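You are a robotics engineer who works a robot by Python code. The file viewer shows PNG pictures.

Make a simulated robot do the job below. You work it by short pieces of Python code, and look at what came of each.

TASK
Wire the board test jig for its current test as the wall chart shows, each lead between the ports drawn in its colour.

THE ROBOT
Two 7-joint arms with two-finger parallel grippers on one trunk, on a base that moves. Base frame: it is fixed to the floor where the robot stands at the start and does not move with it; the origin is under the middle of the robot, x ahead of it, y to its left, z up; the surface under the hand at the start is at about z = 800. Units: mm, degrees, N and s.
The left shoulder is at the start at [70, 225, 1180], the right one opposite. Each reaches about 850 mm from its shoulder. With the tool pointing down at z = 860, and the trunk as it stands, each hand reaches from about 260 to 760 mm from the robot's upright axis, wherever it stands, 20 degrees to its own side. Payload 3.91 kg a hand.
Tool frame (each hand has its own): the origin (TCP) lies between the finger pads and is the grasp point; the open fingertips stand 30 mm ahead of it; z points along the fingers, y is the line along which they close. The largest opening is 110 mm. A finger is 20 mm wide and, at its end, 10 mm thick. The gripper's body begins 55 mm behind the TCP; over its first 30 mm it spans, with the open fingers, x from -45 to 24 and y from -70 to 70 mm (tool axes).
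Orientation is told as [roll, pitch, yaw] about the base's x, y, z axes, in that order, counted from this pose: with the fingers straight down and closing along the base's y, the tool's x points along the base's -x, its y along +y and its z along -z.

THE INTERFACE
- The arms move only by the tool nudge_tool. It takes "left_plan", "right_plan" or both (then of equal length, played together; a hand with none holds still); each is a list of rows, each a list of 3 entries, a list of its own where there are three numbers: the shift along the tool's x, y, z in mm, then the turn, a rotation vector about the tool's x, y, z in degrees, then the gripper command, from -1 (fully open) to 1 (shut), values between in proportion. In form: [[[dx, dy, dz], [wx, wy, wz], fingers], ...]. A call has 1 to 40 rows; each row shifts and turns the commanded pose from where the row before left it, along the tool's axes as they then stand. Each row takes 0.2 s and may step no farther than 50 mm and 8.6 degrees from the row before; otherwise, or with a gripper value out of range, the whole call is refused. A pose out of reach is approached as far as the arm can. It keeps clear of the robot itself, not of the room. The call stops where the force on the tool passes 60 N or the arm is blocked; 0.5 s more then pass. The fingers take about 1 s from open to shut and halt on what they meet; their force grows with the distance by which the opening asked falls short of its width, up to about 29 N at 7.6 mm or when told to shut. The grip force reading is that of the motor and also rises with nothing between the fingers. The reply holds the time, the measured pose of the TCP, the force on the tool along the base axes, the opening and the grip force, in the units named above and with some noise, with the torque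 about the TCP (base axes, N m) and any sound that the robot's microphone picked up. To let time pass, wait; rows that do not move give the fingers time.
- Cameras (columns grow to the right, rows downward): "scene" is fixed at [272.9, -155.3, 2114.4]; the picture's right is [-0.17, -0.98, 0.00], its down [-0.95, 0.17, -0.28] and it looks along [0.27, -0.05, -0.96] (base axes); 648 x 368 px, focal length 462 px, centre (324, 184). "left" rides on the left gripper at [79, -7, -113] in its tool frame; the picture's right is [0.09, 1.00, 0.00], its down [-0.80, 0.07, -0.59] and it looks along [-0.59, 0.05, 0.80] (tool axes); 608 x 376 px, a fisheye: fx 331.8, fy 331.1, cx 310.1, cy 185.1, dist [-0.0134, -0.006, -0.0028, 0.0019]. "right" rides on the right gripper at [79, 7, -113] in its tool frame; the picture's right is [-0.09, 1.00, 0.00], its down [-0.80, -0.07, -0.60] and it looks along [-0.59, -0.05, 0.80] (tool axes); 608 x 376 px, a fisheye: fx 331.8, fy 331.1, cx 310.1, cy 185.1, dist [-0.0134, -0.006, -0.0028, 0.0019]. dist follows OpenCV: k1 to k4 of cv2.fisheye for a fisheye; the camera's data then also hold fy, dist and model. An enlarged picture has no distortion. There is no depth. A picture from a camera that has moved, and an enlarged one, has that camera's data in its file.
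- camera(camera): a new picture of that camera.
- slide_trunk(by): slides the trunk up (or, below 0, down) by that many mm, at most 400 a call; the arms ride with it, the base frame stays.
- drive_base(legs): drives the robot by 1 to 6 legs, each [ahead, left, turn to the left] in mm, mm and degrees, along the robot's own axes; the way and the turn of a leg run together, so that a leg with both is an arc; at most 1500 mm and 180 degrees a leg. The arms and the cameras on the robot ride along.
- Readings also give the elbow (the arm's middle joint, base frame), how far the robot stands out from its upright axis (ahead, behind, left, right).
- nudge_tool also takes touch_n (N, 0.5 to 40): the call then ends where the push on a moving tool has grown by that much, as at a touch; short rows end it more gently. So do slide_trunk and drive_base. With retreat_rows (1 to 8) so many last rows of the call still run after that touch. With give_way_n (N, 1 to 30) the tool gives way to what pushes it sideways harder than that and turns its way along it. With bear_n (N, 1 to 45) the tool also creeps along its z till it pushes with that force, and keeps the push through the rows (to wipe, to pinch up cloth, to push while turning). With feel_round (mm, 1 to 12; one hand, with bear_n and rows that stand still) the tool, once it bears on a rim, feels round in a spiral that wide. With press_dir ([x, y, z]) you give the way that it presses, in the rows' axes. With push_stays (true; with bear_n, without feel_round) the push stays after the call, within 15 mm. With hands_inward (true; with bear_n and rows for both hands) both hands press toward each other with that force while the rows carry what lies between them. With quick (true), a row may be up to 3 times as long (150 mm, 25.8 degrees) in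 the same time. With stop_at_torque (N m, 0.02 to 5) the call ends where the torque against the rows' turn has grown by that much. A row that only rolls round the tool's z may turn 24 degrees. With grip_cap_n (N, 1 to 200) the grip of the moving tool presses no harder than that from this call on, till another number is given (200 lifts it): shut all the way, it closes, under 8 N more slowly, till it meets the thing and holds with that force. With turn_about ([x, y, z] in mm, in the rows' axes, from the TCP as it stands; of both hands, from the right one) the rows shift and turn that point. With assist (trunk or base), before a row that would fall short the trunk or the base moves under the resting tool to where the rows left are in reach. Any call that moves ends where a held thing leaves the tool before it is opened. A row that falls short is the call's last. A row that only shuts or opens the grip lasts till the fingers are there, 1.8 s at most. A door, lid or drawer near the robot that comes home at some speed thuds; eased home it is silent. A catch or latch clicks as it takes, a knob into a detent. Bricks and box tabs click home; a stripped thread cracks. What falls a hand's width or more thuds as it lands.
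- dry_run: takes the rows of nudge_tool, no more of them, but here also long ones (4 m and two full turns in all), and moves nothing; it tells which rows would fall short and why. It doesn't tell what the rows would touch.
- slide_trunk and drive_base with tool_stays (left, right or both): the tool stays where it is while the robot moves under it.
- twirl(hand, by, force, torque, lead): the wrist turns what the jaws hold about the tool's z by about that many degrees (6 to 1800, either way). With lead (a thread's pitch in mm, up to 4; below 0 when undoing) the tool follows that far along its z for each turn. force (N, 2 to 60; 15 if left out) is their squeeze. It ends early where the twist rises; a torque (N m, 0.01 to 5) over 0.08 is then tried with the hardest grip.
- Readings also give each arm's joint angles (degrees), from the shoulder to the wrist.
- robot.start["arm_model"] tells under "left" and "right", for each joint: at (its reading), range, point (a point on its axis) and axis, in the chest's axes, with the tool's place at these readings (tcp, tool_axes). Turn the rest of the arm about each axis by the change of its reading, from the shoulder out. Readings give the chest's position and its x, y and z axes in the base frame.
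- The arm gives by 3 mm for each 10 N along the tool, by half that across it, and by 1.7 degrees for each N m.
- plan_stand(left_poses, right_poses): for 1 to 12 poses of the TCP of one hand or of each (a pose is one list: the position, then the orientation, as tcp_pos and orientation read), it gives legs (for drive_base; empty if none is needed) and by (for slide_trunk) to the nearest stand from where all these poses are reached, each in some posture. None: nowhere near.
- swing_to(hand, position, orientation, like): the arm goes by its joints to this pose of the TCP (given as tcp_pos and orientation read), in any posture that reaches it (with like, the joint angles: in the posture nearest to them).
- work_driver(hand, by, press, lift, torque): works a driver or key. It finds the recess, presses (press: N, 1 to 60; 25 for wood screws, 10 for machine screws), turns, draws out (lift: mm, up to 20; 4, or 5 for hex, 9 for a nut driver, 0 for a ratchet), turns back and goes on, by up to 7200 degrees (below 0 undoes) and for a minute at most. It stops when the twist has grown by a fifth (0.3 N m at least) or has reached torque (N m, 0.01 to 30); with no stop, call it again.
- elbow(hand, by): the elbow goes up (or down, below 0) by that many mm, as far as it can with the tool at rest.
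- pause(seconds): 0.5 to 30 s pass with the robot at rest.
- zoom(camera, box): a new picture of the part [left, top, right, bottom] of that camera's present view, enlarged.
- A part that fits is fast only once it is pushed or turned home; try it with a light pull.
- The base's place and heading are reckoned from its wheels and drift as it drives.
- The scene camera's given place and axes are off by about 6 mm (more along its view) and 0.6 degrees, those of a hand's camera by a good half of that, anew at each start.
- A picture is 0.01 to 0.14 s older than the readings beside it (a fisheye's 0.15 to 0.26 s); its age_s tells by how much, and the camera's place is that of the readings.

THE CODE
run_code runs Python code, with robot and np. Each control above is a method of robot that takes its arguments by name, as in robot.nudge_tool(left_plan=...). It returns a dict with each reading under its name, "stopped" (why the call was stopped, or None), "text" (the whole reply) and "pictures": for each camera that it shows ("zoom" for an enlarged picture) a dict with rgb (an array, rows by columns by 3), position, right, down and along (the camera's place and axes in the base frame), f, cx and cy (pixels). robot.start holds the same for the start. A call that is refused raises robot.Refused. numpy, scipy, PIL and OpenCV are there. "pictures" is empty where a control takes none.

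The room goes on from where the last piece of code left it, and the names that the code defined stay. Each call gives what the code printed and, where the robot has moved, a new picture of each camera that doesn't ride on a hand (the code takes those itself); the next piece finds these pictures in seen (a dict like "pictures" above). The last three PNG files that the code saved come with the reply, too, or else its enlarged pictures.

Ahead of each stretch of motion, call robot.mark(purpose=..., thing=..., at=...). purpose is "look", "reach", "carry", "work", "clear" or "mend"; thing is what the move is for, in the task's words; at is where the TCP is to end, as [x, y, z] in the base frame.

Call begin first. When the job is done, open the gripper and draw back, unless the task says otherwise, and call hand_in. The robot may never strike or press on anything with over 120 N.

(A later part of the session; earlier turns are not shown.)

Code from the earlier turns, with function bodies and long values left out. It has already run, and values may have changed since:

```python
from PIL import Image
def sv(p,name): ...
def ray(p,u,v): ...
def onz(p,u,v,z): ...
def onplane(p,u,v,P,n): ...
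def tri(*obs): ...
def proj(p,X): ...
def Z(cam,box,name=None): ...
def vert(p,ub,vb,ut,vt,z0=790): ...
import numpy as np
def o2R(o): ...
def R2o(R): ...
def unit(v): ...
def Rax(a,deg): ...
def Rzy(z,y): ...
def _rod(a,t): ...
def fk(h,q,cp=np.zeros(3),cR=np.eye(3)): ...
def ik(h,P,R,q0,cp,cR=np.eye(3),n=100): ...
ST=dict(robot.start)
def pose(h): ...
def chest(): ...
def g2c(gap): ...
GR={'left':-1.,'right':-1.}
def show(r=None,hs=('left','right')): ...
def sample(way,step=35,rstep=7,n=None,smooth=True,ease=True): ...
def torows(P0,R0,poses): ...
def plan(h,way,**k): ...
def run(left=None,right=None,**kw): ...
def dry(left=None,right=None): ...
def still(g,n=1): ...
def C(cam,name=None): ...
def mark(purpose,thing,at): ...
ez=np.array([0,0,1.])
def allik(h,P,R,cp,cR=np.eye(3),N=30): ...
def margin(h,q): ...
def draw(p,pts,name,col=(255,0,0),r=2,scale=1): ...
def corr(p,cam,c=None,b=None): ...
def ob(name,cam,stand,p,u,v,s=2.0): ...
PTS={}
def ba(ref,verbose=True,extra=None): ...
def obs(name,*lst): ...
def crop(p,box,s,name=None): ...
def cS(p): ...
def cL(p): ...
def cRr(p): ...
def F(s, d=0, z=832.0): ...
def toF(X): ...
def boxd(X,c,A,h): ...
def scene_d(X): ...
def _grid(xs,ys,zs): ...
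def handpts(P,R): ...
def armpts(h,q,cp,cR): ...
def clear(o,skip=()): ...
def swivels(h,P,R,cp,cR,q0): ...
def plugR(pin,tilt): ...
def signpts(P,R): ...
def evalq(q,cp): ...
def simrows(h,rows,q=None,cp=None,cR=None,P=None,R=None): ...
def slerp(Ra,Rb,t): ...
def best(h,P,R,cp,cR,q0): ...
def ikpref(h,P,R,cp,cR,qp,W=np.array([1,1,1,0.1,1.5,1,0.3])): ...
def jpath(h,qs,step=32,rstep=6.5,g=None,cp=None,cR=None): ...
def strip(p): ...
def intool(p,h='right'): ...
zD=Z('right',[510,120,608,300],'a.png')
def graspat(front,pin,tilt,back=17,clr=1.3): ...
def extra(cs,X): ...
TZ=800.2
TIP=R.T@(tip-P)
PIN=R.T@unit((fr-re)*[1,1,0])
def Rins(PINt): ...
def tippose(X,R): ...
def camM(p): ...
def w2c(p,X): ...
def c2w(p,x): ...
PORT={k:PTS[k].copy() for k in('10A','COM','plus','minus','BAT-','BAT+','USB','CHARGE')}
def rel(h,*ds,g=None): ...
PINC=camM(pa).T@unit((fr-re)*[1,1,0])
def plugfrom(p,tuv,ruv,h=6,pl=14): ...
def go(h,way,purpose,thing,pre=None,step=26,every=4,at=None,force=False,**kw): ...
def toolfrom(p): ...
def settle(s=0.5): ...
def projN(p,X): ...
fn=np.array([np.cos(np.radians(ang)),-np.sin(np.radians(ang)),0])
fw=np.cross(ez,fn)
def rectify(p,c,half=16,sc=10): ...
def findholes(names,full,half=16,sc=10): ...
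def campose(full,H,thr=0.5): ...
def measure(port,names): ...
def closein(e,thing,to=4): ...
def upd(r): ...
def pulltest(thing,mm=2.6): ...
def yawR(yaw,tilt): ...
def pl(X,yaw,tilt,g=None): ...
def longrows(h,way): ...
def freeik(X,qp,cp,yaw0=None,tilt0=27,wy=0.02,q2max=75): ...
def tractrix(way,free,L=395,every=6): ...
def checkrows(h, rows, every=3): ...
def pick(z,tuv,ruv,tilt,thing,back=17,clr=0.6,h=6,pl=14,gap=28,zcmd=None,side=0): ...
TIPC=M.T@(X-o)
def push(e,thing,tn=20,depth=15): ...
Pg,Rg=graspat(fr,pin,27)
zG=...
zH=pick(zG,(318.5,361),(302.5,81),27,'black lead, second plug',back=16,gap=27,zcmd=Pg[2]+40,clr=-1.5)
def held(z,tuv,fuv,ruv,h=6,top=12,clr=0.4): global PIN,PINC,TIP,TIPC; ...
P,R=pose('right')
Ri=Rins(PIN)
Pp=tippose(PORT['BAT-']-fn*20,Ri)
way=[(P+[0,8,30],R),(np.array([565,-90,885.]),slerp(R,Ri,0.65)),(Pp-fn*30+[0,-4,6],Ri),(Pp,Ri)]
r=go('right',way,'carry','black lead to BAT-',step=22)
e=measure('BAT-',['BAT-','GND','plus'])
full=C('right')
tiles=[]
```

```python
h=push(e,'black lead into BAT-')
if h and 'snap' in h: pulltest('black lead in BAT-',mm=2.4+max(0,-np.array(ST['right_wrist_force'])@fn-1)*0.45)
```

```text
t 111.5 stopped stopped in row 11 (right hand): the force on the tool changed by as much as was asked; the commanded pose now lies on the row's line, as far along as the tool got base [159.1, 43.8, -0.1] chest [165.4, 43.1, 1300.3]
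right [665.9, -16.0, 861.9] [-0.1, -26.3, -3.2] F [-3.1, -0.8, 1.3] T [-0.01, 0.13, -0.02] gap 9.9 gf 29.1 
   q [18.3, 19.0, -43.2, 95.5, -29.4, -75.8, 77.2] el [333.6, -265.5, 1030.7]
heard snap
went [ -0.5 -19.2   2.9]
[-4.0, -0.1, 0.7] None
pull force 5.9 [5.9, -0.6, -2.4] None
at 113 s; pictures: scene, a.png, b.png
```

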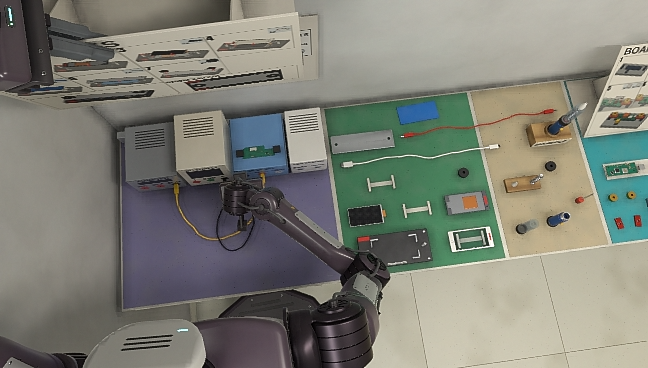

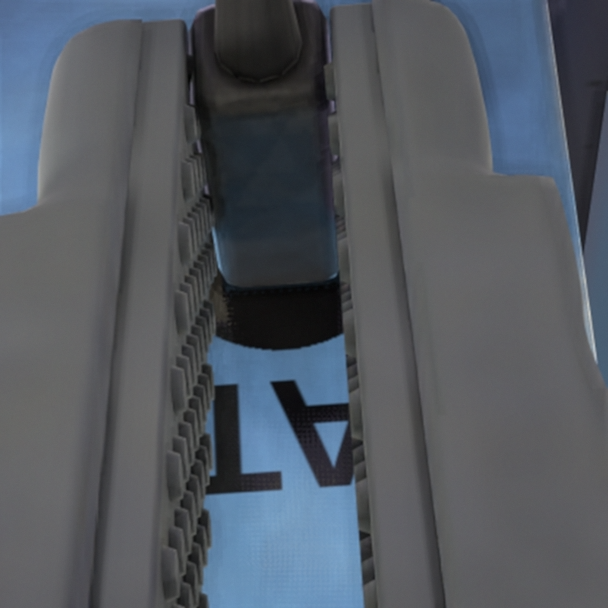

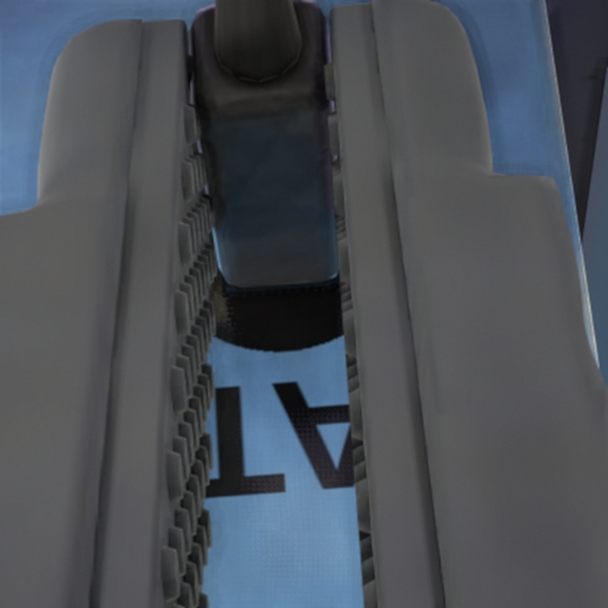

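```python
zK=Z('scene',[385,115,445,155],'a.png')
```

```text
at 113 s; pictures: a.png
```

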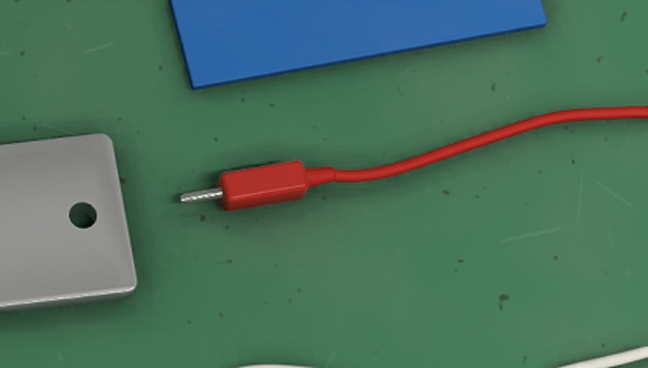

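```python
fr,pin=plugfrom(cS(zK),(180,199),(334,175))
Pg,Rg=graspat(fr,pin,27,back=16); print(Pg)
DB=-fw*240; print(DB)
P,R=pose('right'); GR['right']=g2c(26)
Ppre=Pg+[0,-12,62]-DB
wayA=[(P-R[:,2]*48,R),(np.array([610,-110,945.]),slerp(R,Rg,0.35)),(np.array([660,-280,950.]),slerp(R,Rg,0.85),g2c(30)),(Ppre+[-20,-10,25],Rg),(Ppre,Rg)]
rest=[(Pg-DB,Rg),(Pg-DB+[0,0,40],Rg),pl(np.array([690,-480,980])-DB,82,31),pl(np.array([645,-370,1085])-DB,75,35)]
t=dry(right=longrows('right',wayA+rest)); print(t)
checkrows('right',plan('right',wayA))
if t.startswith('every'):
    mark('clear','black lead',wayA[0][0])
    r=run(right=still(g2c(26)))
    r=go('right',wayA,'reach','red lead',step=30,at=Pg)
    if r and not r['stopped']:
        r=upd(robot.drive_base(legs=[[float(DB[0]),float(DB[1]),0]])); show(r)
        settle(); zG=Z('right',[250,10,380,140],'a.png')
```

```text
tip [ 738.4 -488.4  806.2] len 51.6 yaw 88.6
[ 737.4 -532.   832.8]
[ -14.3 -239.6    0. ]
every row is in reach
hand clearance (19, 'body', 'dc')
hand clearance (17, 'body', 'dc')
19 every row is in reach
t 120.4 stopped None base [158.8, 43.8, -0.1] chest [166.3, 42.4, 1299.5]
right [745.6, -301.3, 898.1] [0.0, -26.7, 88.3] F [-1.0, 0.3, 0.5] T [0.03, 0.02, 0.0] gap 30.0 gf 0.1 
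   q [73.0, 38.8, -89.5, 36.6, -73.3, 26.8, -0.6] el [467.9, -352.8, 1231.4]
t 123.0 stopped None base [146.8, -200.8, -0.3] chest [152.1, -204.5, 1299.7]
left [585.6, -206.8, 1669.6] [-18.4, 27.8, 78.5] F [-1.0, -0.8, -2.9] T [0.11, 0.24, -0.01] gap 2.8 gf 28.9 
   q [166.2, -0.3, -137.1, 37.8, -23.0, 102.6, -78.5] el [303.6, 11.0, 1585.3]
right [732.0, -546.1, 897.3] [0.1, -26.8, 88.8] F [0.6, -0.3, -0.2] T [0.02, -0.03, 0.07] gap 30.0 gf 0.1 
   q [73.2, 38.1, -90.1, 35.5, -73.6, 27.4, -1.4] el [453.8, -596.8, 1226.7]
at 124 s; pictures: scene, a.png
```

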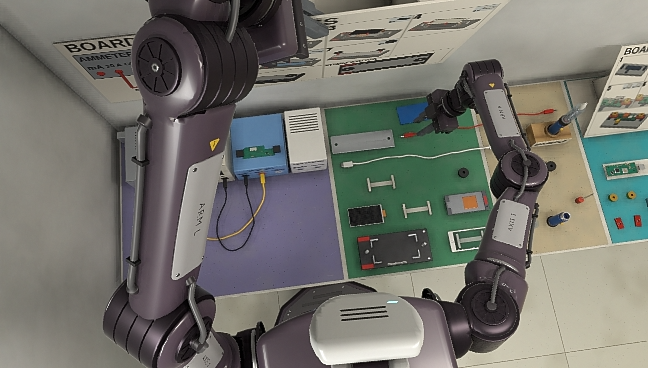

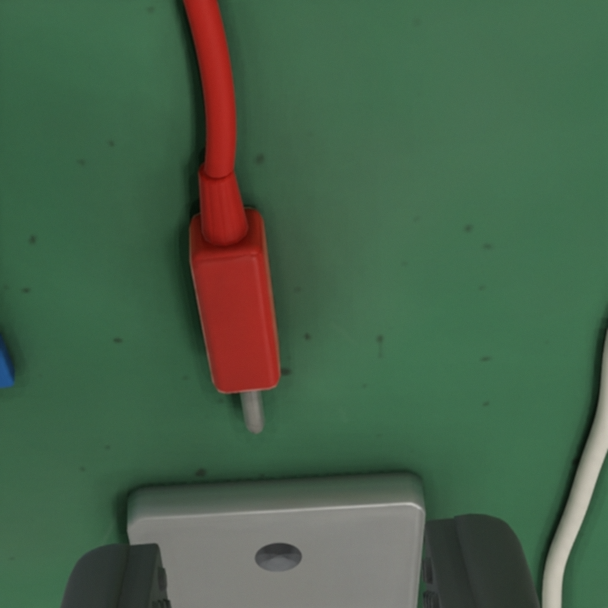

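```python
zH=pick(zG,(255.5,429),(218,172),27,'red lead',back=16,gap=28,zcmd=Pg[2]+63,clr=-2.0)
```

```text
tip [ 740.2 -495.7  806.2] len 50.3 yaw 89.0
pic-read [ 0.9 -2.6  0. ] shift [  6.7   8.6 -67.3]
every row is in reach
t 125.3 stopped None base [146.8, -200.8, -0.2] chest [153.0, -202.0, 1298.9]
right [740.3, -536.8, 830.9] [-0.1, -27.1, 89.1] F [0.8, 0.4, 3.3] T [0.01, 0.06, 0.03] gap 28.6 gf 0.0 
   q [69.1, 23.5, -113.5, 15.3, -58.2, 50.5, 4.6] el [481.2, -526.3, 1191.0]
t 127.0 stopped None base [146.8, -200.8, -0.2] chest [153.1, -203.3, 1299.5]
right [741.1, -536.8, 831.3] [0.2, -26.6, 89.1] F [0.9, -0.8, 3.0] T [-0.04, -0.05, 0.01] gap 9.9 gf 29.1 
   q [69.3, 23.3, -113.5, 15.3, -58.5, 49.9, 4.6] el [479.9, -525.1, 1193.3]
at 127 s; pictures: scene, a.png
```

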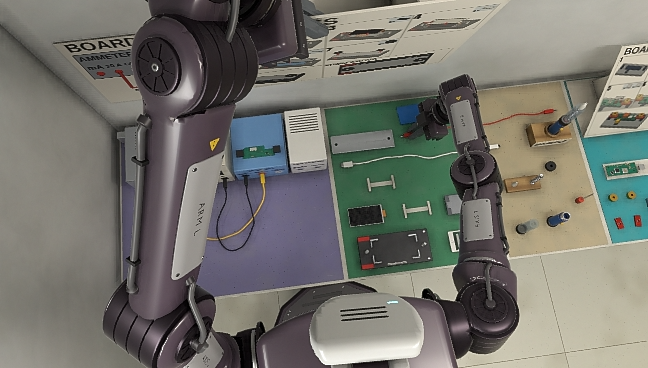

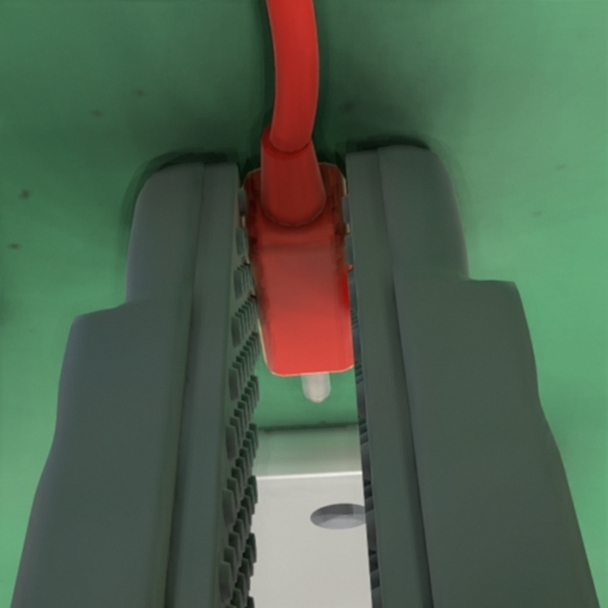

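```python
held(zH,(317,397),(313,373),(298,246),clr=0.0)
P,R=pose('right')
way=[(P+[0,0,30],R),pl([715,-505,930],86,29),pl([672,-460,1030],80,33),pl([662,-385,1080],76,35)]
r=go('right',way,'carry','red lead to the supply plus',step=24,at=PORT['plus']-fn*30+[0,0,28])
if r: settle(); zz_=Z('scene',[330,100,570,215],'a.png'); Z('left',[310,0,440,130],'b.png')
```

```text
dz -0.5 TIP [-29.7   0.3  43.2] PIN [-0.894, -0.001, 0.448] body 25.4 tip-front 16.5
hand clearance (52, 'body', 'wallB')
16 every row is in reach
t 131.1 stopped None base [146.8, -200.8, -0.2] chest [152.7, -203.6, 1299.4]
right [655.1, -401.8, 1102.8] [0.1, -35.3, 76.1] F [0.5, -0.4, 0.3] T [0.0, 0.01, 0.02] gap 9.9 gf 28.9 
   q [75.7, 63.8, -66.5, 102.8, -73.0, 17.3, 55.6] el [363.3, -687.5, 1271.4]
at 132 s; pictures: scene, a.png, b.png
```

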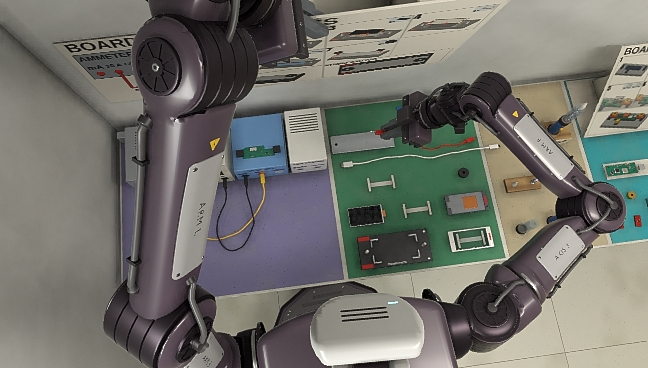

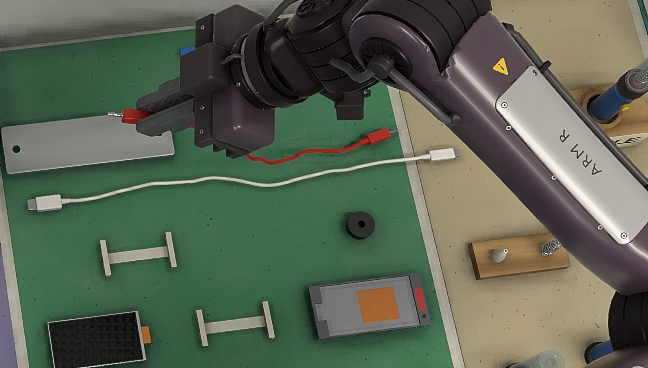

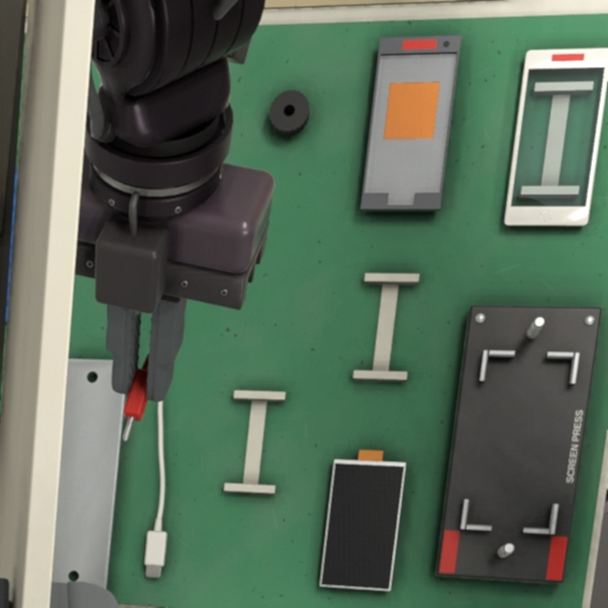

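```python
mark('carry','red lead to the supply plus',PORT['plus']-fn*30+[0,0,28])
r=upd(robot.drive_base(legs=[[13,238,0]])); show(r); print(r['stands out']); settle()
zz_=Z('scene',[320,120,500,220],'a.png'); Z('left',[310,0,420,110],'b.png')
```

```text
t 134.0 stopped None base [161.9, 39.1, -0.8] chest [167.6, 37.9, 1298.7]
left [599.8, 32.0, 1668.9] [-18.4, 28.1, 78.1] F [0.8, -0.9, -2.4] T [0.08, 0.24, 0.01] gap 2.8 gf 28.7 
   q [166.2, -0.4, -137.1, 37.9, -23.0, 102.4, -78.4] el [319.0, 244.9, 1588.2]
right [668.6, -165.6, 1103.4] [-0.1, -35.2, 75.6] F [1.1, 0.6, 0.4] T [-0.02, 0.01, -0.02] gap 9.9 gf 29.1 
   q [75.7, 63.8, -66.5, 102.8, -73.0, 17.3, 55.6] el [373.3, -450.3, 1269.5]
[559.0, 265.0, 291.0, 560.0]
at 135 s; pictures: scene, a.png, b.png
```

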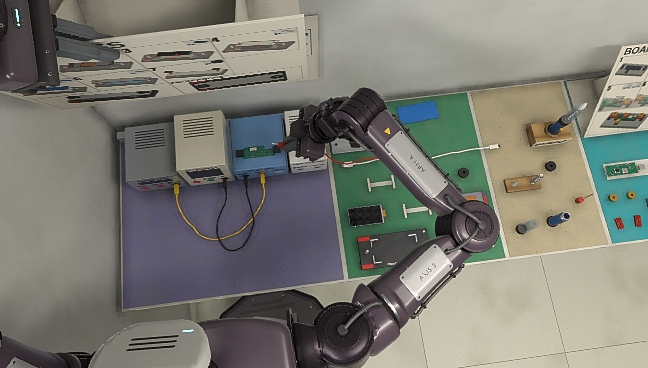

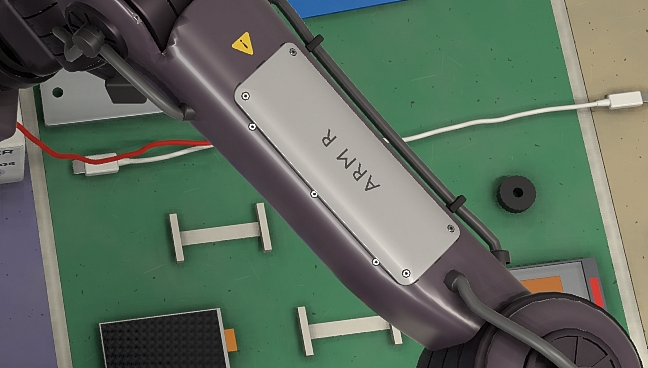

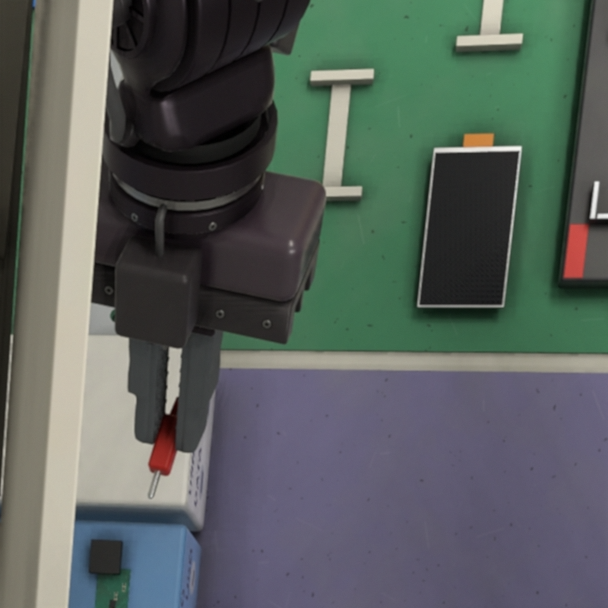

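```python
Ri=Rins(PIN); Pp=tippose(PORT['plus']-fn*24,Ri)+[0,2,-1]
way=[pl([605,-120,1085],74,35),pl([555,0,1060],67,34),pl([485,160,1000],55,30),pl([535,150,920],25,28),(Pp-fn*25+[0,3,8],Ri),(Pp,Ri)]
r=go('right',way,'carry','red lead to the supply plus',step=24); 
if r: 
    settle(); zz_=Z('scene',[260,140,410,225],'b.png'); e=measure('plus',['GND','plus','10A','mA'])
```

```text
hand clearance (54, 'body', 'dc')
29 every row is in reach
t 141.1 stopped None base [162.0, 38.9, -0.8] chest [167.6, 37.5, 1298.3]
right [630.5, 129.5, 860.5] [-0.2, -26.6, -3.4] F [-0.5, -0.1, 0.7] T [-0.04, 0.01, 0.02] gap 9.9 gf 29.1 
   q [62.5, -2.4, -94.3, 73.3, -69.6, -51.3, 161.4] el [492.9, -157.7, 1159.4]
cam fix [-2.22, 0.54, 0.73, -0.09, 0.01, 0.0] ['plus', '10A', 'mA'] res [0.11, 0.27, 0.18]
tip - hole (s,d,z) [2.21, 27.8, 1.21] pin [1.0, -0.004, -0.003]
at 142 s; pictures: scene, b.png, c.png, a.png
```

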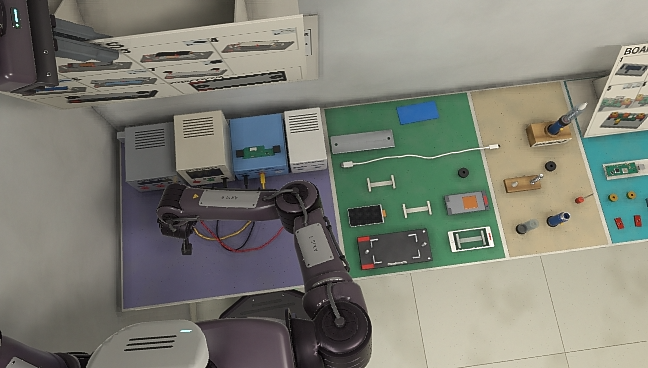

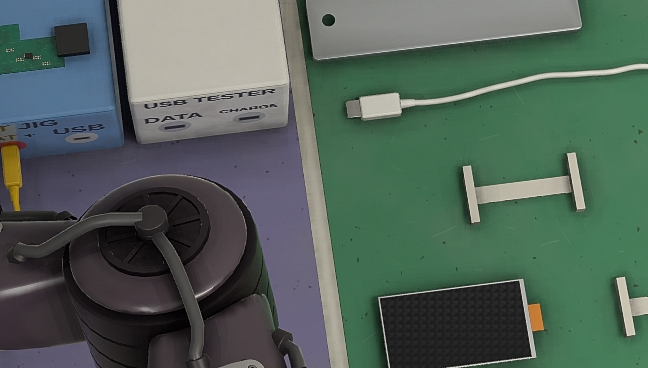

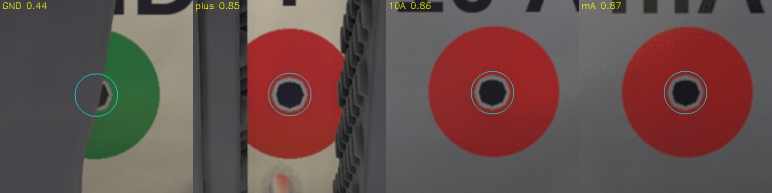

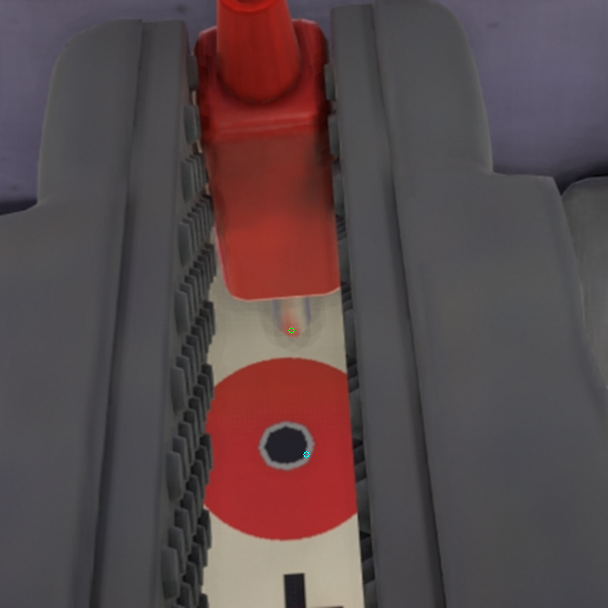

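```python
closein(e,'red lead to the supply plus',to=4.5)
e=measure('plus',['GND','plus','10A','mA'])
```

```text
t 143.6 stopped None base [162.0, 38.9, -0.8] chest [168.7, 38.2, 1299.3]
right [655.7, 121.2, 859.8] [-0.2, -26.6, -3.4] F [-0.3, 0.0, 0.6] T [0.0, -0.03, 0.02] gap 9.9 gf 29.1 
   q [61.5, -1.2, -91.5, 69.9, -65.9, -51.4, 153.7] el [494.5, -162.8, 1158.4]
cam fix [-2.12, -0.01, 1.15, -0.13, 0.01, 0.03] ['GND', 'plus', '10A', 'mA'] res [0.01, 0.13, 0.25, 0.17]
tip - hole (s,d,z) [-2.18, 3.34, -0.24] pin [1.0, -0.006, -0.001]
at 144 s; pictures: scene, c.png, a.png
```

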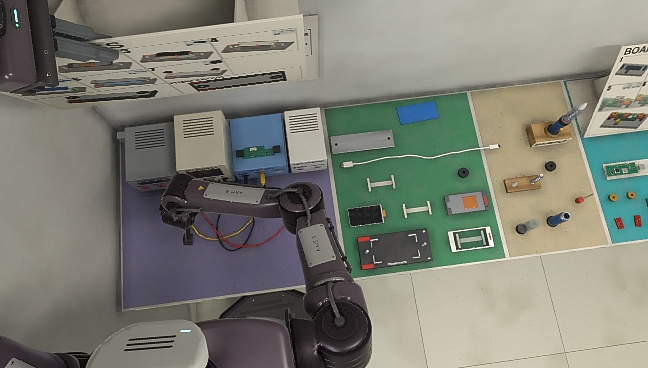

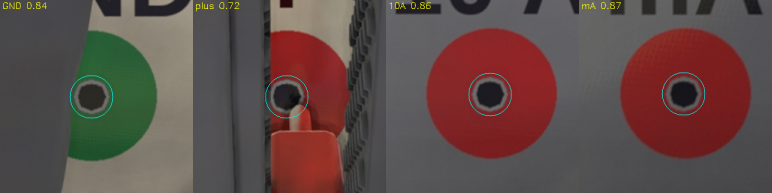

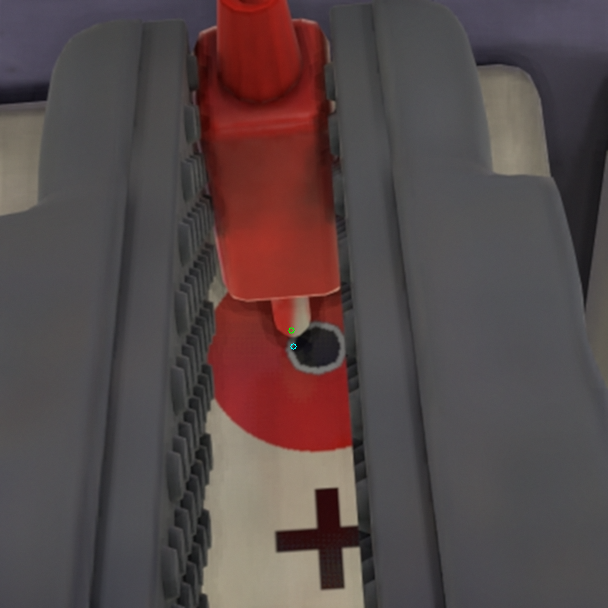

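```python
def trim(e,thing,k=0.8):
    mark('carry',thing,pose('right')[0]); run(right=rel('right',-fw*e[0]*k-ez*e[2]*k)); settle()
trim(e,'red lead to the supply plus')
e=measure('plus',['GND','plus','10A','mA'])
if abs(e[0])<0.9 and abs(e[2])<0.9:
    h=push(e*[0.6,1,0.6],'red lead into the supply plus')
    if h and 'snap' in h: pulltest('red lead in the supply plus',mm=2.0+max(0,-np.array(ST['right_wrist_force'])@fn-1)*0.4)
```

```text
cam fix [-2.76, 0.09, 0.73, -0.14, 0.02, 0.02] ['GND', 'plus', '10A', 'mA'] res [0.08, 0.07, 0.28, 0.19]
tip - hole (s,d,z) [-0.49, 2.65, -0.69] pin [1.0, -0.003, -0.001]
t 147.6 stopped stopped in row 12 (right hand): the force on the tool changed by as much as was asked; the commanded pose now lies on the row's line, as far along as the tool got base [162.3, 38.9, -0.8] chest [167.2, 37.7, 1299.2]
right [671.0, 122.4, 862.0] [-0.5, -26.0, -2.9] F [-2.3, 0.2, 1.2] T [0.02, 0.09, 0.01] gap 9.9 gf 29.1 
   q [62.1, -2.1, -90.5, 66.2, -64.4, -49.4, 149.6] el [497.3, -157.1, 1161.0]
heard snap
went [  0.3 -15.4   1.3]
[-4.1, 0.4, 2.9] None
pull force 1.6 [1.6, 0.0, 2.8] None
at 149 s; pictures: scene, c.png, a.png, b.png
```

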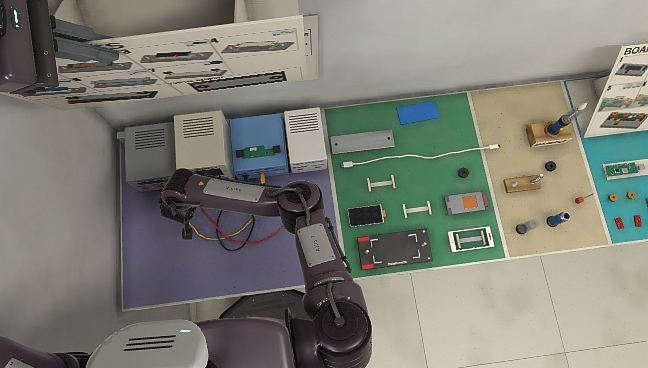

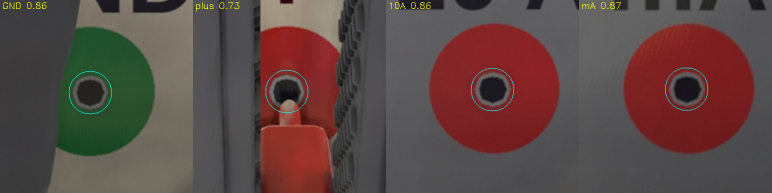

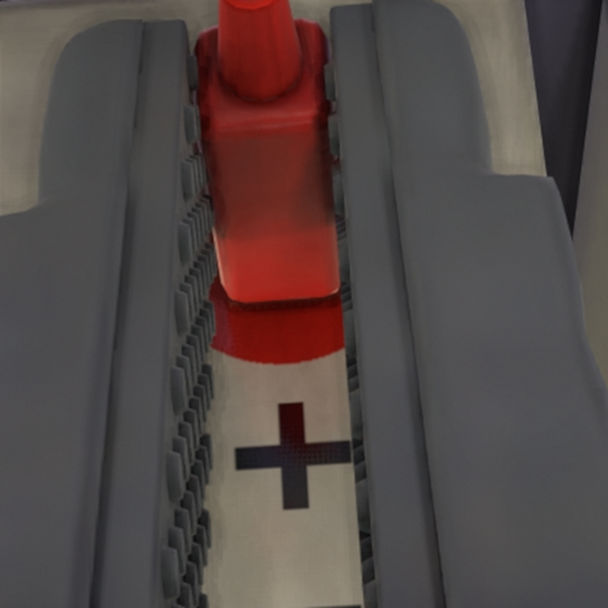

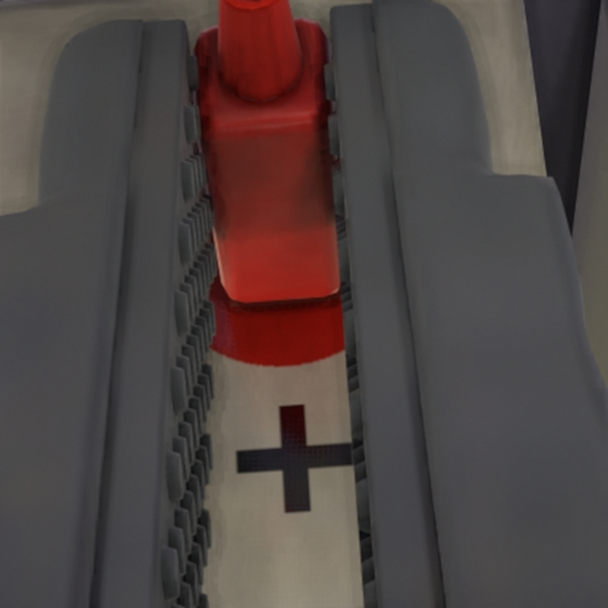

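```python
zLk=Z('left',[320,50,430,160],'a.png'); zK=Z('scene',[255,190,335,250],'b.png')
```

```text
at 149 s; pictures: a.png, b.png
```

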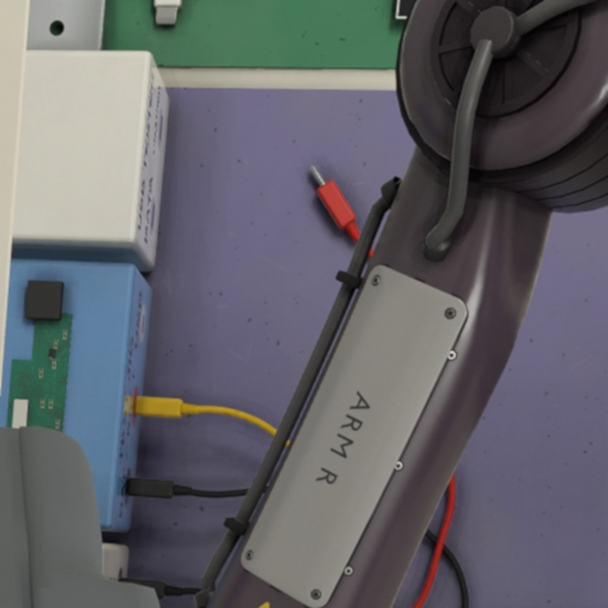

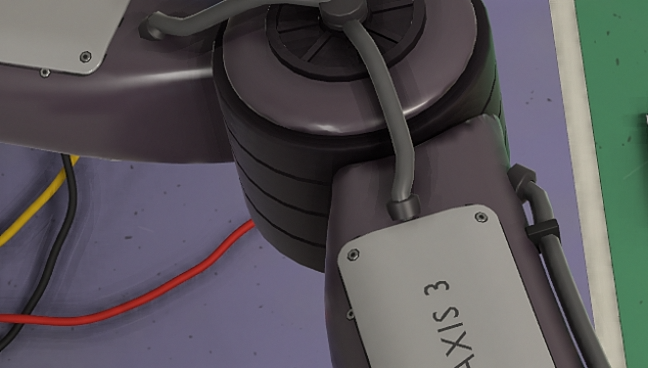

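```python
fr,pin=plugfrom(cL(zLk),(312,167),(360,239))
print(onz(cL(zLk),166,22,804),PTS['whtplug'])
Pg,Rg=graspat(fr,pin,26,back=16); print(Pg)
P,R=pose('right'); GR['right']=g2c(26)
wayA=[(P-R[:,2]*48,R),(np.array([590,-10,920.]),slerp(R,Rg,0.35)),(Pg+[-5,25,60],slerp(R,Rg,0.92),g2c(30)),(Pg+[0,0,42],Rg)]
Ri=yawR(-3.4,26)
t=dry(right=longrows('right',wayA+[(Pg,Rg),(Pg+[0,10,40],Rg),(np.array([560,100,915.]),Ri),(PORT['10A']-fn*60+[0,0,28],Ri),(PORT['10A']-fn*20+[0,0,26],Ri)])); print(t)
if t.startswith('every'):
    mark('clear','red lead',wayA[0][0])
    r=run(right=still(g2c(26)))
    r=go('right',wayA,'reach','red lead, second plug',step=28,at=Pg)
    settle(); zG=Z('right',[250,40,380,170],'a.png')
```

```text
tip [ 599.3 -206.8  806.2] len 51.4 yaw -55.0
[ 688.7 -294.5  804. ] [ 681.1 -319.2  806.5]
[ 574.6 -171.5  832.8]
right hand would fall short: row 8, 9 (row 8: the arm would meet the robot's body; short by 20.0 mm and 0.0 degrees; no clear posture reaches the last pose from here; it does with the base 71.0 mm ahead and 71.0 to the left; it does with the tool turned by [10.0, 10.0, 5.0] degrees about the base axes; with assist the robot looks for a place from which the rows are in reach)
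at 149 s; pictures: scene
```

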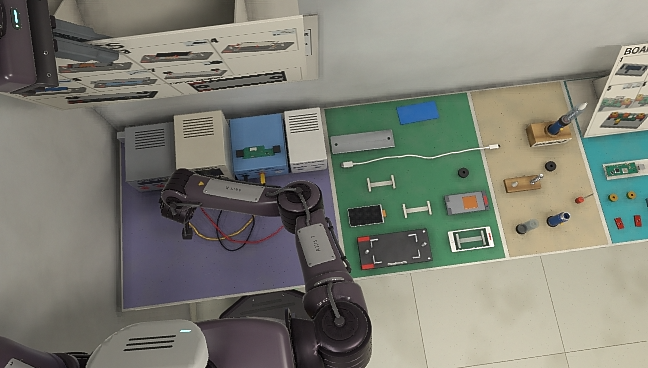

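```python
def equiv(P,R,dx,dy,dyaw):
    """pose at the present stand that the base move (dx,dy,dyaw) carries to (P,R)"""
    b=np.r_[ST['robot x, y, heading'][:2],0]; A=Rax(ez,-dyaw)
    return (b+A@(np.array(P)-b-[dx,dy,0]),A@R)
for mv in ((0,0,4),(0,0,7),(10,10,4),(15,0,5),(0,30,0),(0,15,5)):
    w=[equiv(PORT['10A']-fn*d+[0,0,26],Ri,*mv) for d in (80,50,20)]
    print(mv,dry(right=longrows('right',wayA+[(Pg,Rg),(Pg+[0,10,40],Rg),(np.array([560,70,915.]),Ri)]+w))[:130])
Pl,Rl=pose('left'); b=np.r_[ST['robot x, y, heading'][:2],0]
X=np.vstack([signpts(Pl,Rl)[:6],fk('left',ST['left_joint angles'],*chest())[2][1:]])
for mv in ((0,0,0),(0,0,7),(10,10,4),(0,15,5)):
    Y=b+(X-b)@Rax(ez,mv[2]).T+[mv[0],mv[1],0]; Fq=np.array([toF(y) for y in Y]); print(mv,'left gap',(436-Fq[:,0]-([0]*6+[65,65,82,55,55,55])).min().round(),'back gap',(Fq[:,1]+205).min().round())
```

```text
(0, 0, 4) every row is in reach
(0, 0, 7) every row is in reach
(10, 10, 4) every row is in reach
(15, 0, 5) every row is in reach
(0, 30, 0) every row is in reach
(0, 15, 5) every row is in reach
(0, 0, 0) left gap 57.0 back gap 82.0
(0, 0, 7) left gap 41.0 back gap 60.0
(10, 10, 4) left gap 36.0 back gap 59.0
(0, 15, 5) left gap 30.0 back gap 66.0
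at 149 s; pictures: scene
```

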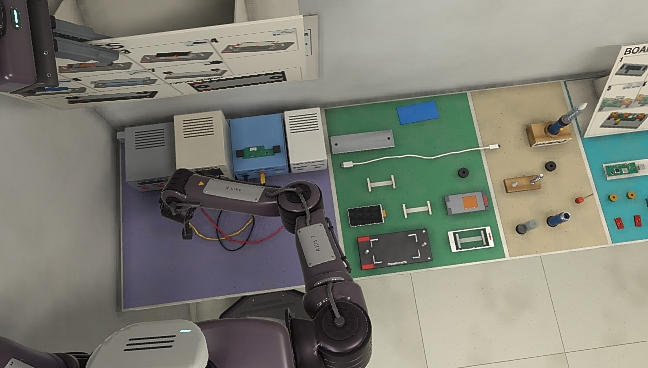

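```python
mark('clear','red lead',wayA[0][0])
r=run(right=still(g2c(26)))
r=go('right',wayA,'reach','red lead, second plug',step=28,at=Pg)
settle(); zG=Z('right',[250,40,380,170],'a.png')
```

```text
hand clearance (22, 'body', 'dc')
15 every row is in reach
t 154.8 stopped None base [162.0, 38.9, -0.8] chest [166.7, 37.1, 1300.5]
right [576.0, -174.1, 875.0] [-0.3, -25.7, -55.0] F [-0.2, 0.3, -0.2] T [0.02, 0.02, -0.03] gap 29.9 gf 0.0 
   q [-0.1, 30.6, -33.2, 113.8, -5.1, -96.8, 96.9] el [247.4, -328.7, 1035.3]
at 155 s; pictures: scene, a.png
```

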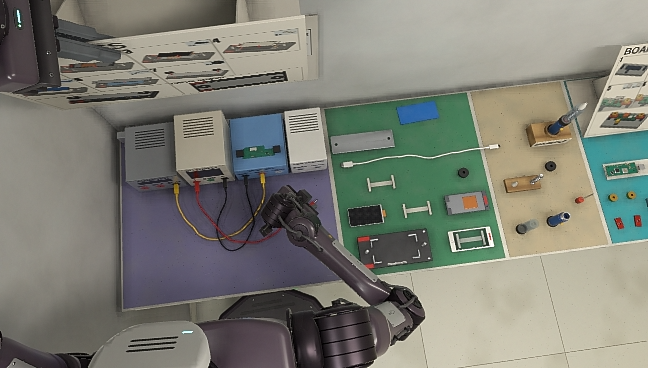

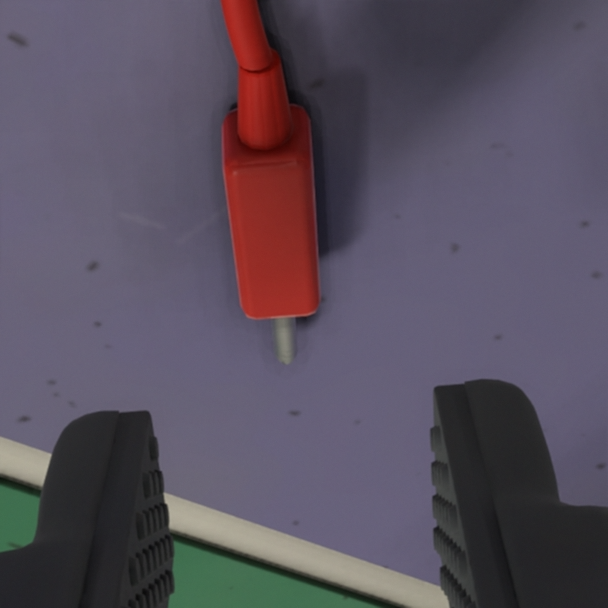

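```python
zH=pick(zG,(286.5,359),(258.5,61),26,'red lead, second plug',back=16,gap=28,zcmd=Pg[2]+42,clr=-1.7)
```

```text
tip [ 597.7 -209.6  806.2] len 51.2 yaw -56.0
pic-read [ 0.6 -0.1  1. ] shift [ -1.6   0.2 -45.3]
every row is in reach
t 156.7 stopped None base [162.0, 38.9, -0.8] chest [165.2, 37.1, 1300.1]
right [574.0, -170.2, 831.1] [-0.1, -26.2, -56.1] F [-0.5, -0.4, 7.9] T [-0.08, 0.07, 0.0] gap 27.8 gf 0.2 
   q [2.5, 32.4, -40.0, 107.1, -3.4, -91.0, 102.2] el [255.4, -340.2, 1043.9]
t 158.8 stopped None base [162.0, 38.9, -0.8] chest [165.7, 36.3, 1299.2]
right [573.3, -169.3, 831.6] [-0.2, -26.2, -56.1] F [-0.2, -1.9, 1.4] T [-0.03, 0.01, 0.0] gap 10.1 gf 29.9 
   q [2.5, 32.4, -40.1, 107.4, -3.3, -91.5, 102.2] el [255.4, -338.1, 1039.2]
at 159 s; pictures: scene, a.png
```

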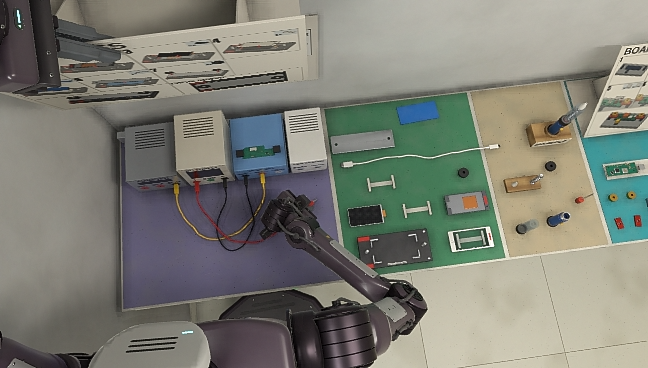

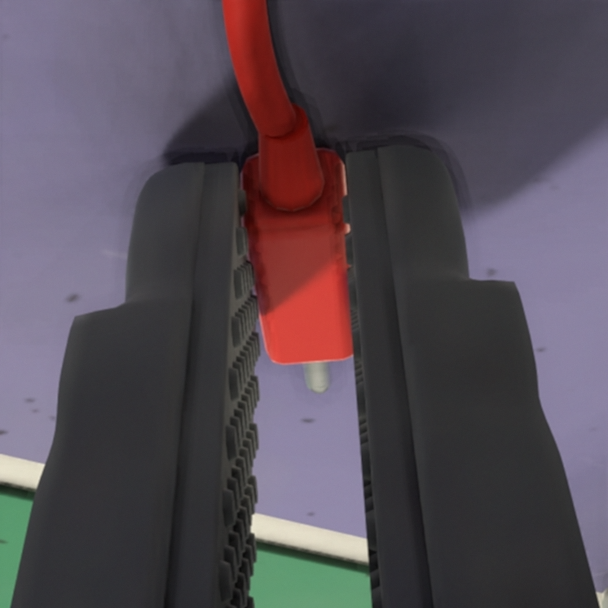

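```python
held(zH,(318.5,387),(313,362),(296,232),clr=0.1)
P,R=pose('right'); Ri=Rins(PIN)
Pe,Re=equiv(tippose(PORT['10A']-fn*80+[0,0,32],Ri),Ri,0,0,6); print(Pe)
way=[(P+[0,10,35],R),(np.array([550,-30,915.]),slerp(R,Re,0.6)),(Pe+[-10,-50,15],Re),(Pe,Re)]
r=go('right',way,'carry','red lead to 10 A',step=26,at=tippose(PORT['10A'],Ri))
if r and not r['stopped']:
    r=upd(robot.drive_base(legs=[[0,0,6]])); show(r,('right',))
    Pp=tippose(PORT['10A']-fn*22,Ri)+[0,0,-1]
    r=go('right',[(Pp-fn*22+[0,0,8],Ri),(Pp,Ri)],'carry','red lead to 10 A',step=16)
    if r: settle(); e=measure('10A',['GND','10A','mA'])
```

```text
dz 0.0 TIP [-27.2   0.7  41.7] PIN [-0.898, 0.007, 0.441] body 25.0 tip-front 16.2
[601.7 182.5 893.8]
hand clearance (46, 'body', 'usb')
17 every row is in reach
t 163.2 stopped None base [162.0, 38.9, -0.8] chest [166.9, 38.4, 1299.4]
right [601.0, 182.5, 897.8] [0.4, -26.4, -9.4] F [-0.5, 0.2, -0.5] T [0.0, -0.01, 0.05] gap 10.1 gf 28.5 
   q [30.0, -5.7, -67.3, 81.0, -13.0, -90.9, 88.5] el [385.2, -140.3, 1046.9]
t 164.8 stopped None base [163.3, 37.8, 5.6] chest [167.7, 40.4, 1299.1]
right [582.3, 227.0, 896.7] [0.5, -26.3, -3.4] F [0.4, -0.3, 0.5] T [0.03, -0.01, 0.01] gap 10.1 gf 28.8 
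   q [30.0, -5.7, -67.4, 81.0, -13.0, -90.9, 88.5] el [404.6, -118.4, 1047.7]
hand clearance (49, 'body', 'dc')
6 every row is in reach
t 166.3 stopped None base [163.3, 37.8, 5.5] chest [166.8, 38.7, 1300.1]
right [642.7, 225.3, 859.5] [0.0, -26.2, -3.4] F [0.3, 0.3, -0.2] T [-0.01, 0.02, -0.01] gap 10.1 gf 28.8 
   q [34.2, -8.3, -64.6, 66.5, -12.6, -80.6, 85.1] el [419.6, -101.7, 1059.6]
cam fix [-2.07, 0.27, 1.66, -0.1, -0.0, -0.04] ['GND', '10A', 'mA'] res [0.08, 0.17, 0.11]
tip - hole (s,d,z) [-1.07, 24.33, -0.24] pin [1.0, 0.006, -0.001]
at 167 s; pictures: scene, c.png, a.png
```

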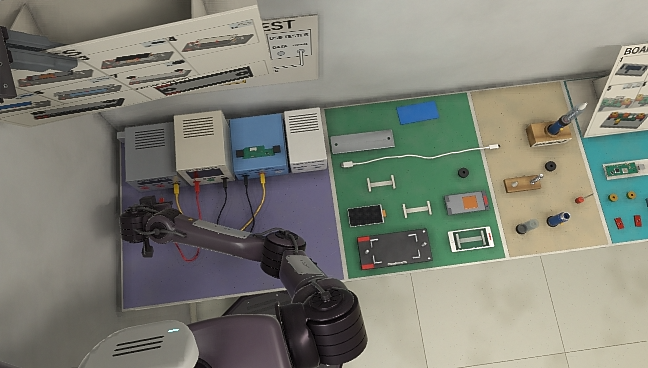

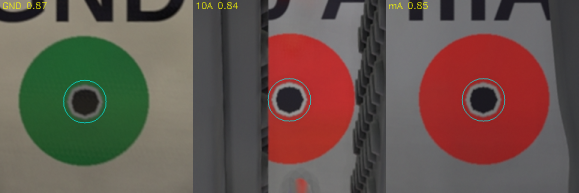

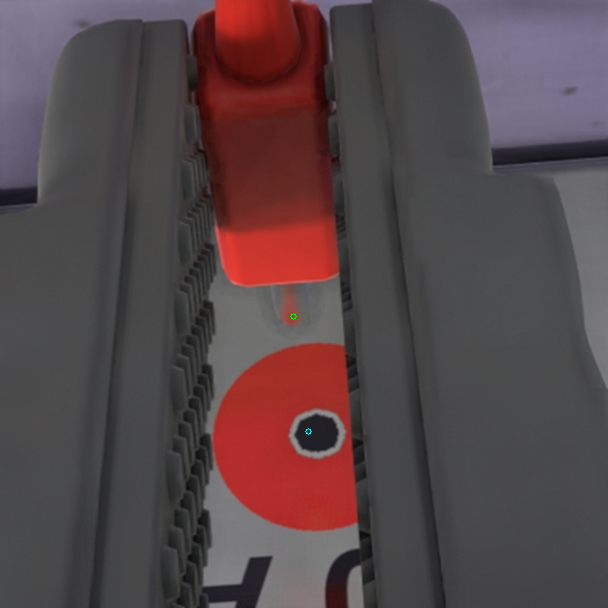

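```python
print(dry(right=rel('right',fn*25,fn*25)))
closein(e*[0.8,1,0.8],'red lead to 10 A',to=4.5)
e=measure('10A',['GND','10A','mA'])
if abs(e[0])<0.9 and abs(e[2])<0.9:
    h=push(e*[0.6,1,0.6],'red lead into 10 A')
    if h and 'snap' in h: pulltest('red lead in 10 A',mm=2.2+max(0,-np.array(ST['right_wrist_force'])@fn-1)*0.4)
```

```text
every row is in reach
t 168.4 stopped None base [163.3, 37.8, 5.6] chest [166.8, 38.7, 1300.1]
right [661.8, 224.5, 862.9] [0.0, -26.2, -3.4] F [0.1, -0.1, 1.0] T [-0.02, -0.03, -0.03] gap 10.1 gf 29.5 
   q [35.7, -9.2, -62.6, 63.3, -13.1, -79.0, 83.5] el [423.4, -96.0, 1066.2]
cam fix [-2.63, -0.36, 0.66, -0.15, 0.02, -0.02] ['GND', '10A', 'mA'] res [0.11, 0.21, 0.12]
tip - hole (s,d,z) [-1.17, 4.67, 1.46] pin [1.0, 0.007, -0.001]
at 168 s; pictures: scene, c.png, a.png
```

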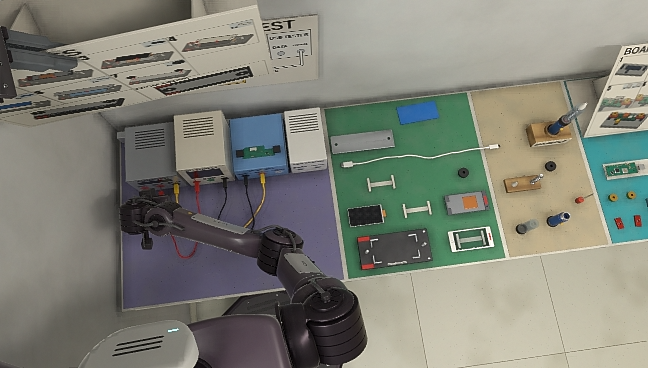

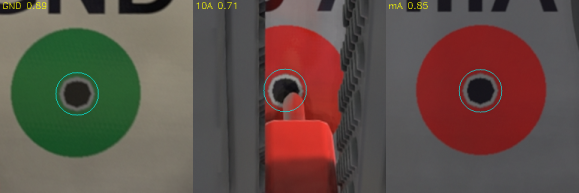

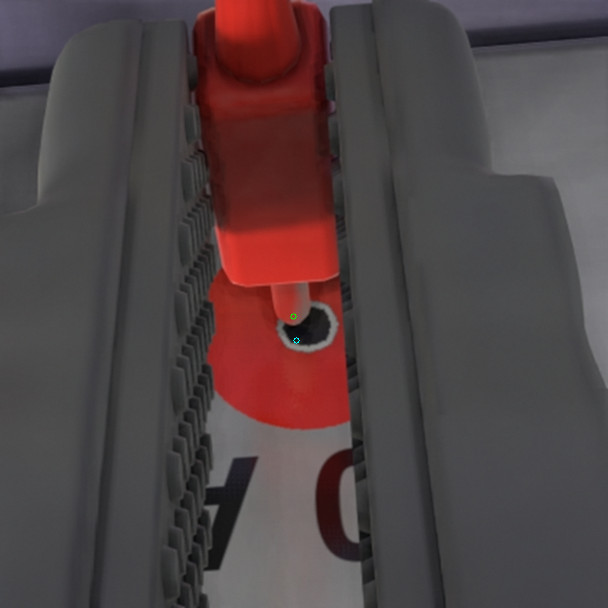

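```python
def trim(e,thing,k=0.85):
    mark('carry',thing,pose('right')[0]); run(right=rel('right',-fw*e[0]*k-ez*e[2]*k+fn*max(0,e[1]-3.2))); settle()
trim(e,'red lead to 10 A')
e=measure('10A',['GND','10A','mA'])
if abs(e[0])<1.0 and abs(e[2])<1.0:
    h=push(e*[0.7,1,0.7],'red lead into 10 A')
    if h and 'snap' in h: pulltest('red lead in 10 A',mm=2.2+max(0,-np.array(ST['right_wrist_force'])@fn-1)*0.4)
```

```text
cam fix [-3.11, -1.14, -0.02, -0.15, 0.03, -0.04] ['GND', '10A', 'mA'] res [0.11, 0.25, 0.15]
tip - hole (s,d,z) [0.84, 2.61, -0.33] pin [1.0, 0.007, -0.001]
t 172.1 stopped stopped in row 11 (right hand): the force on the tool changed by as much as was asked; the commanded pose now lies on the row's line, as far along as the tool got base [163.6, 37.9, 5.5] chest [168.0, 38.9, 1299.5]
right [677.8, 224.0, 863.5] [-0.3, -25.5, -3.0] F [-3.6, 1.1, 0.2] T [-0.03, 0.12, -0.01] gap 10.1 gf 29.5 
   q [37.2, -11.0, -60.2, 59.0, -13.6, -77.4, 81.4] el [430.4, -87.9, 1075.0]
heard snap
went [ -0.7 -13.    2.5]
[-5.4, 1.4, 2.4] None
pull force 2.3 [2.4, 1.6, 2.2] None
at 174 s; pictures: scene, c.png, a.png, b.png
```

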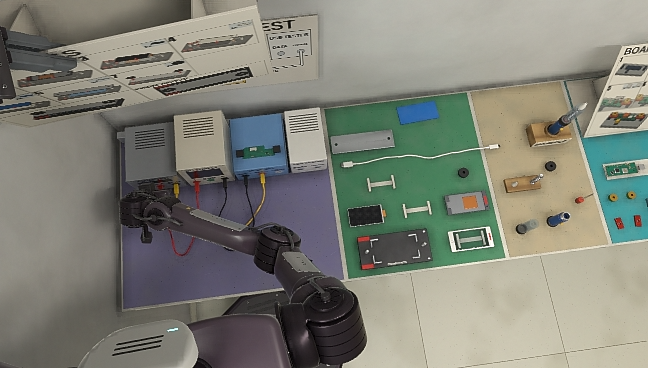

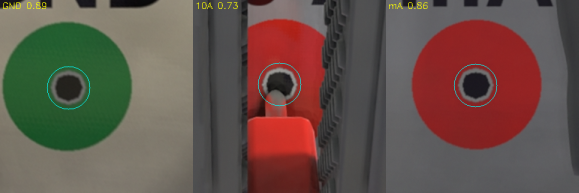

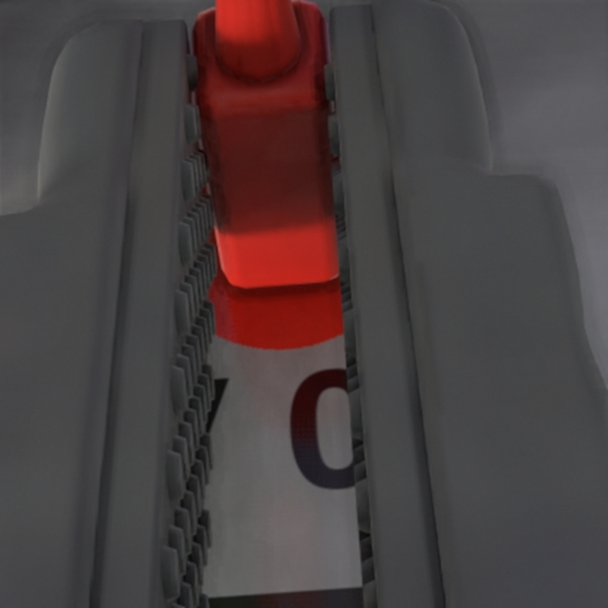

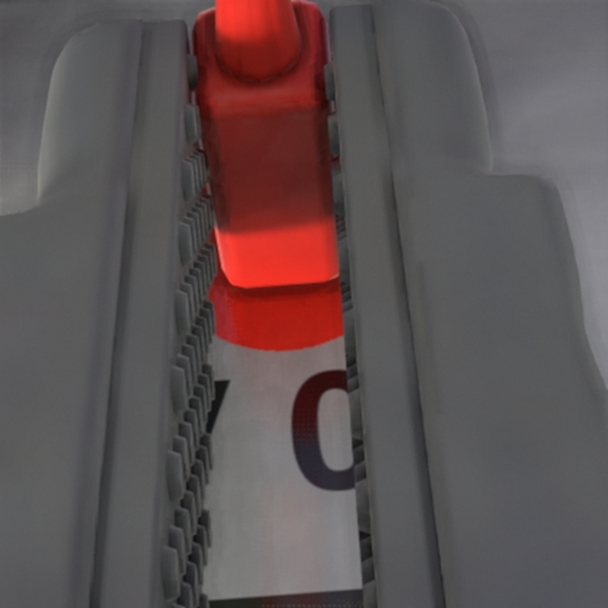

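```python
zWA=Z('scene',[325,148,385,182],'a.png'); zWC=Z('scene',[460,132,520,166],'b.png'); sv(zD,'c.png')
```

```text
at 174 s; pictures: a.png, b.png, c.png
```

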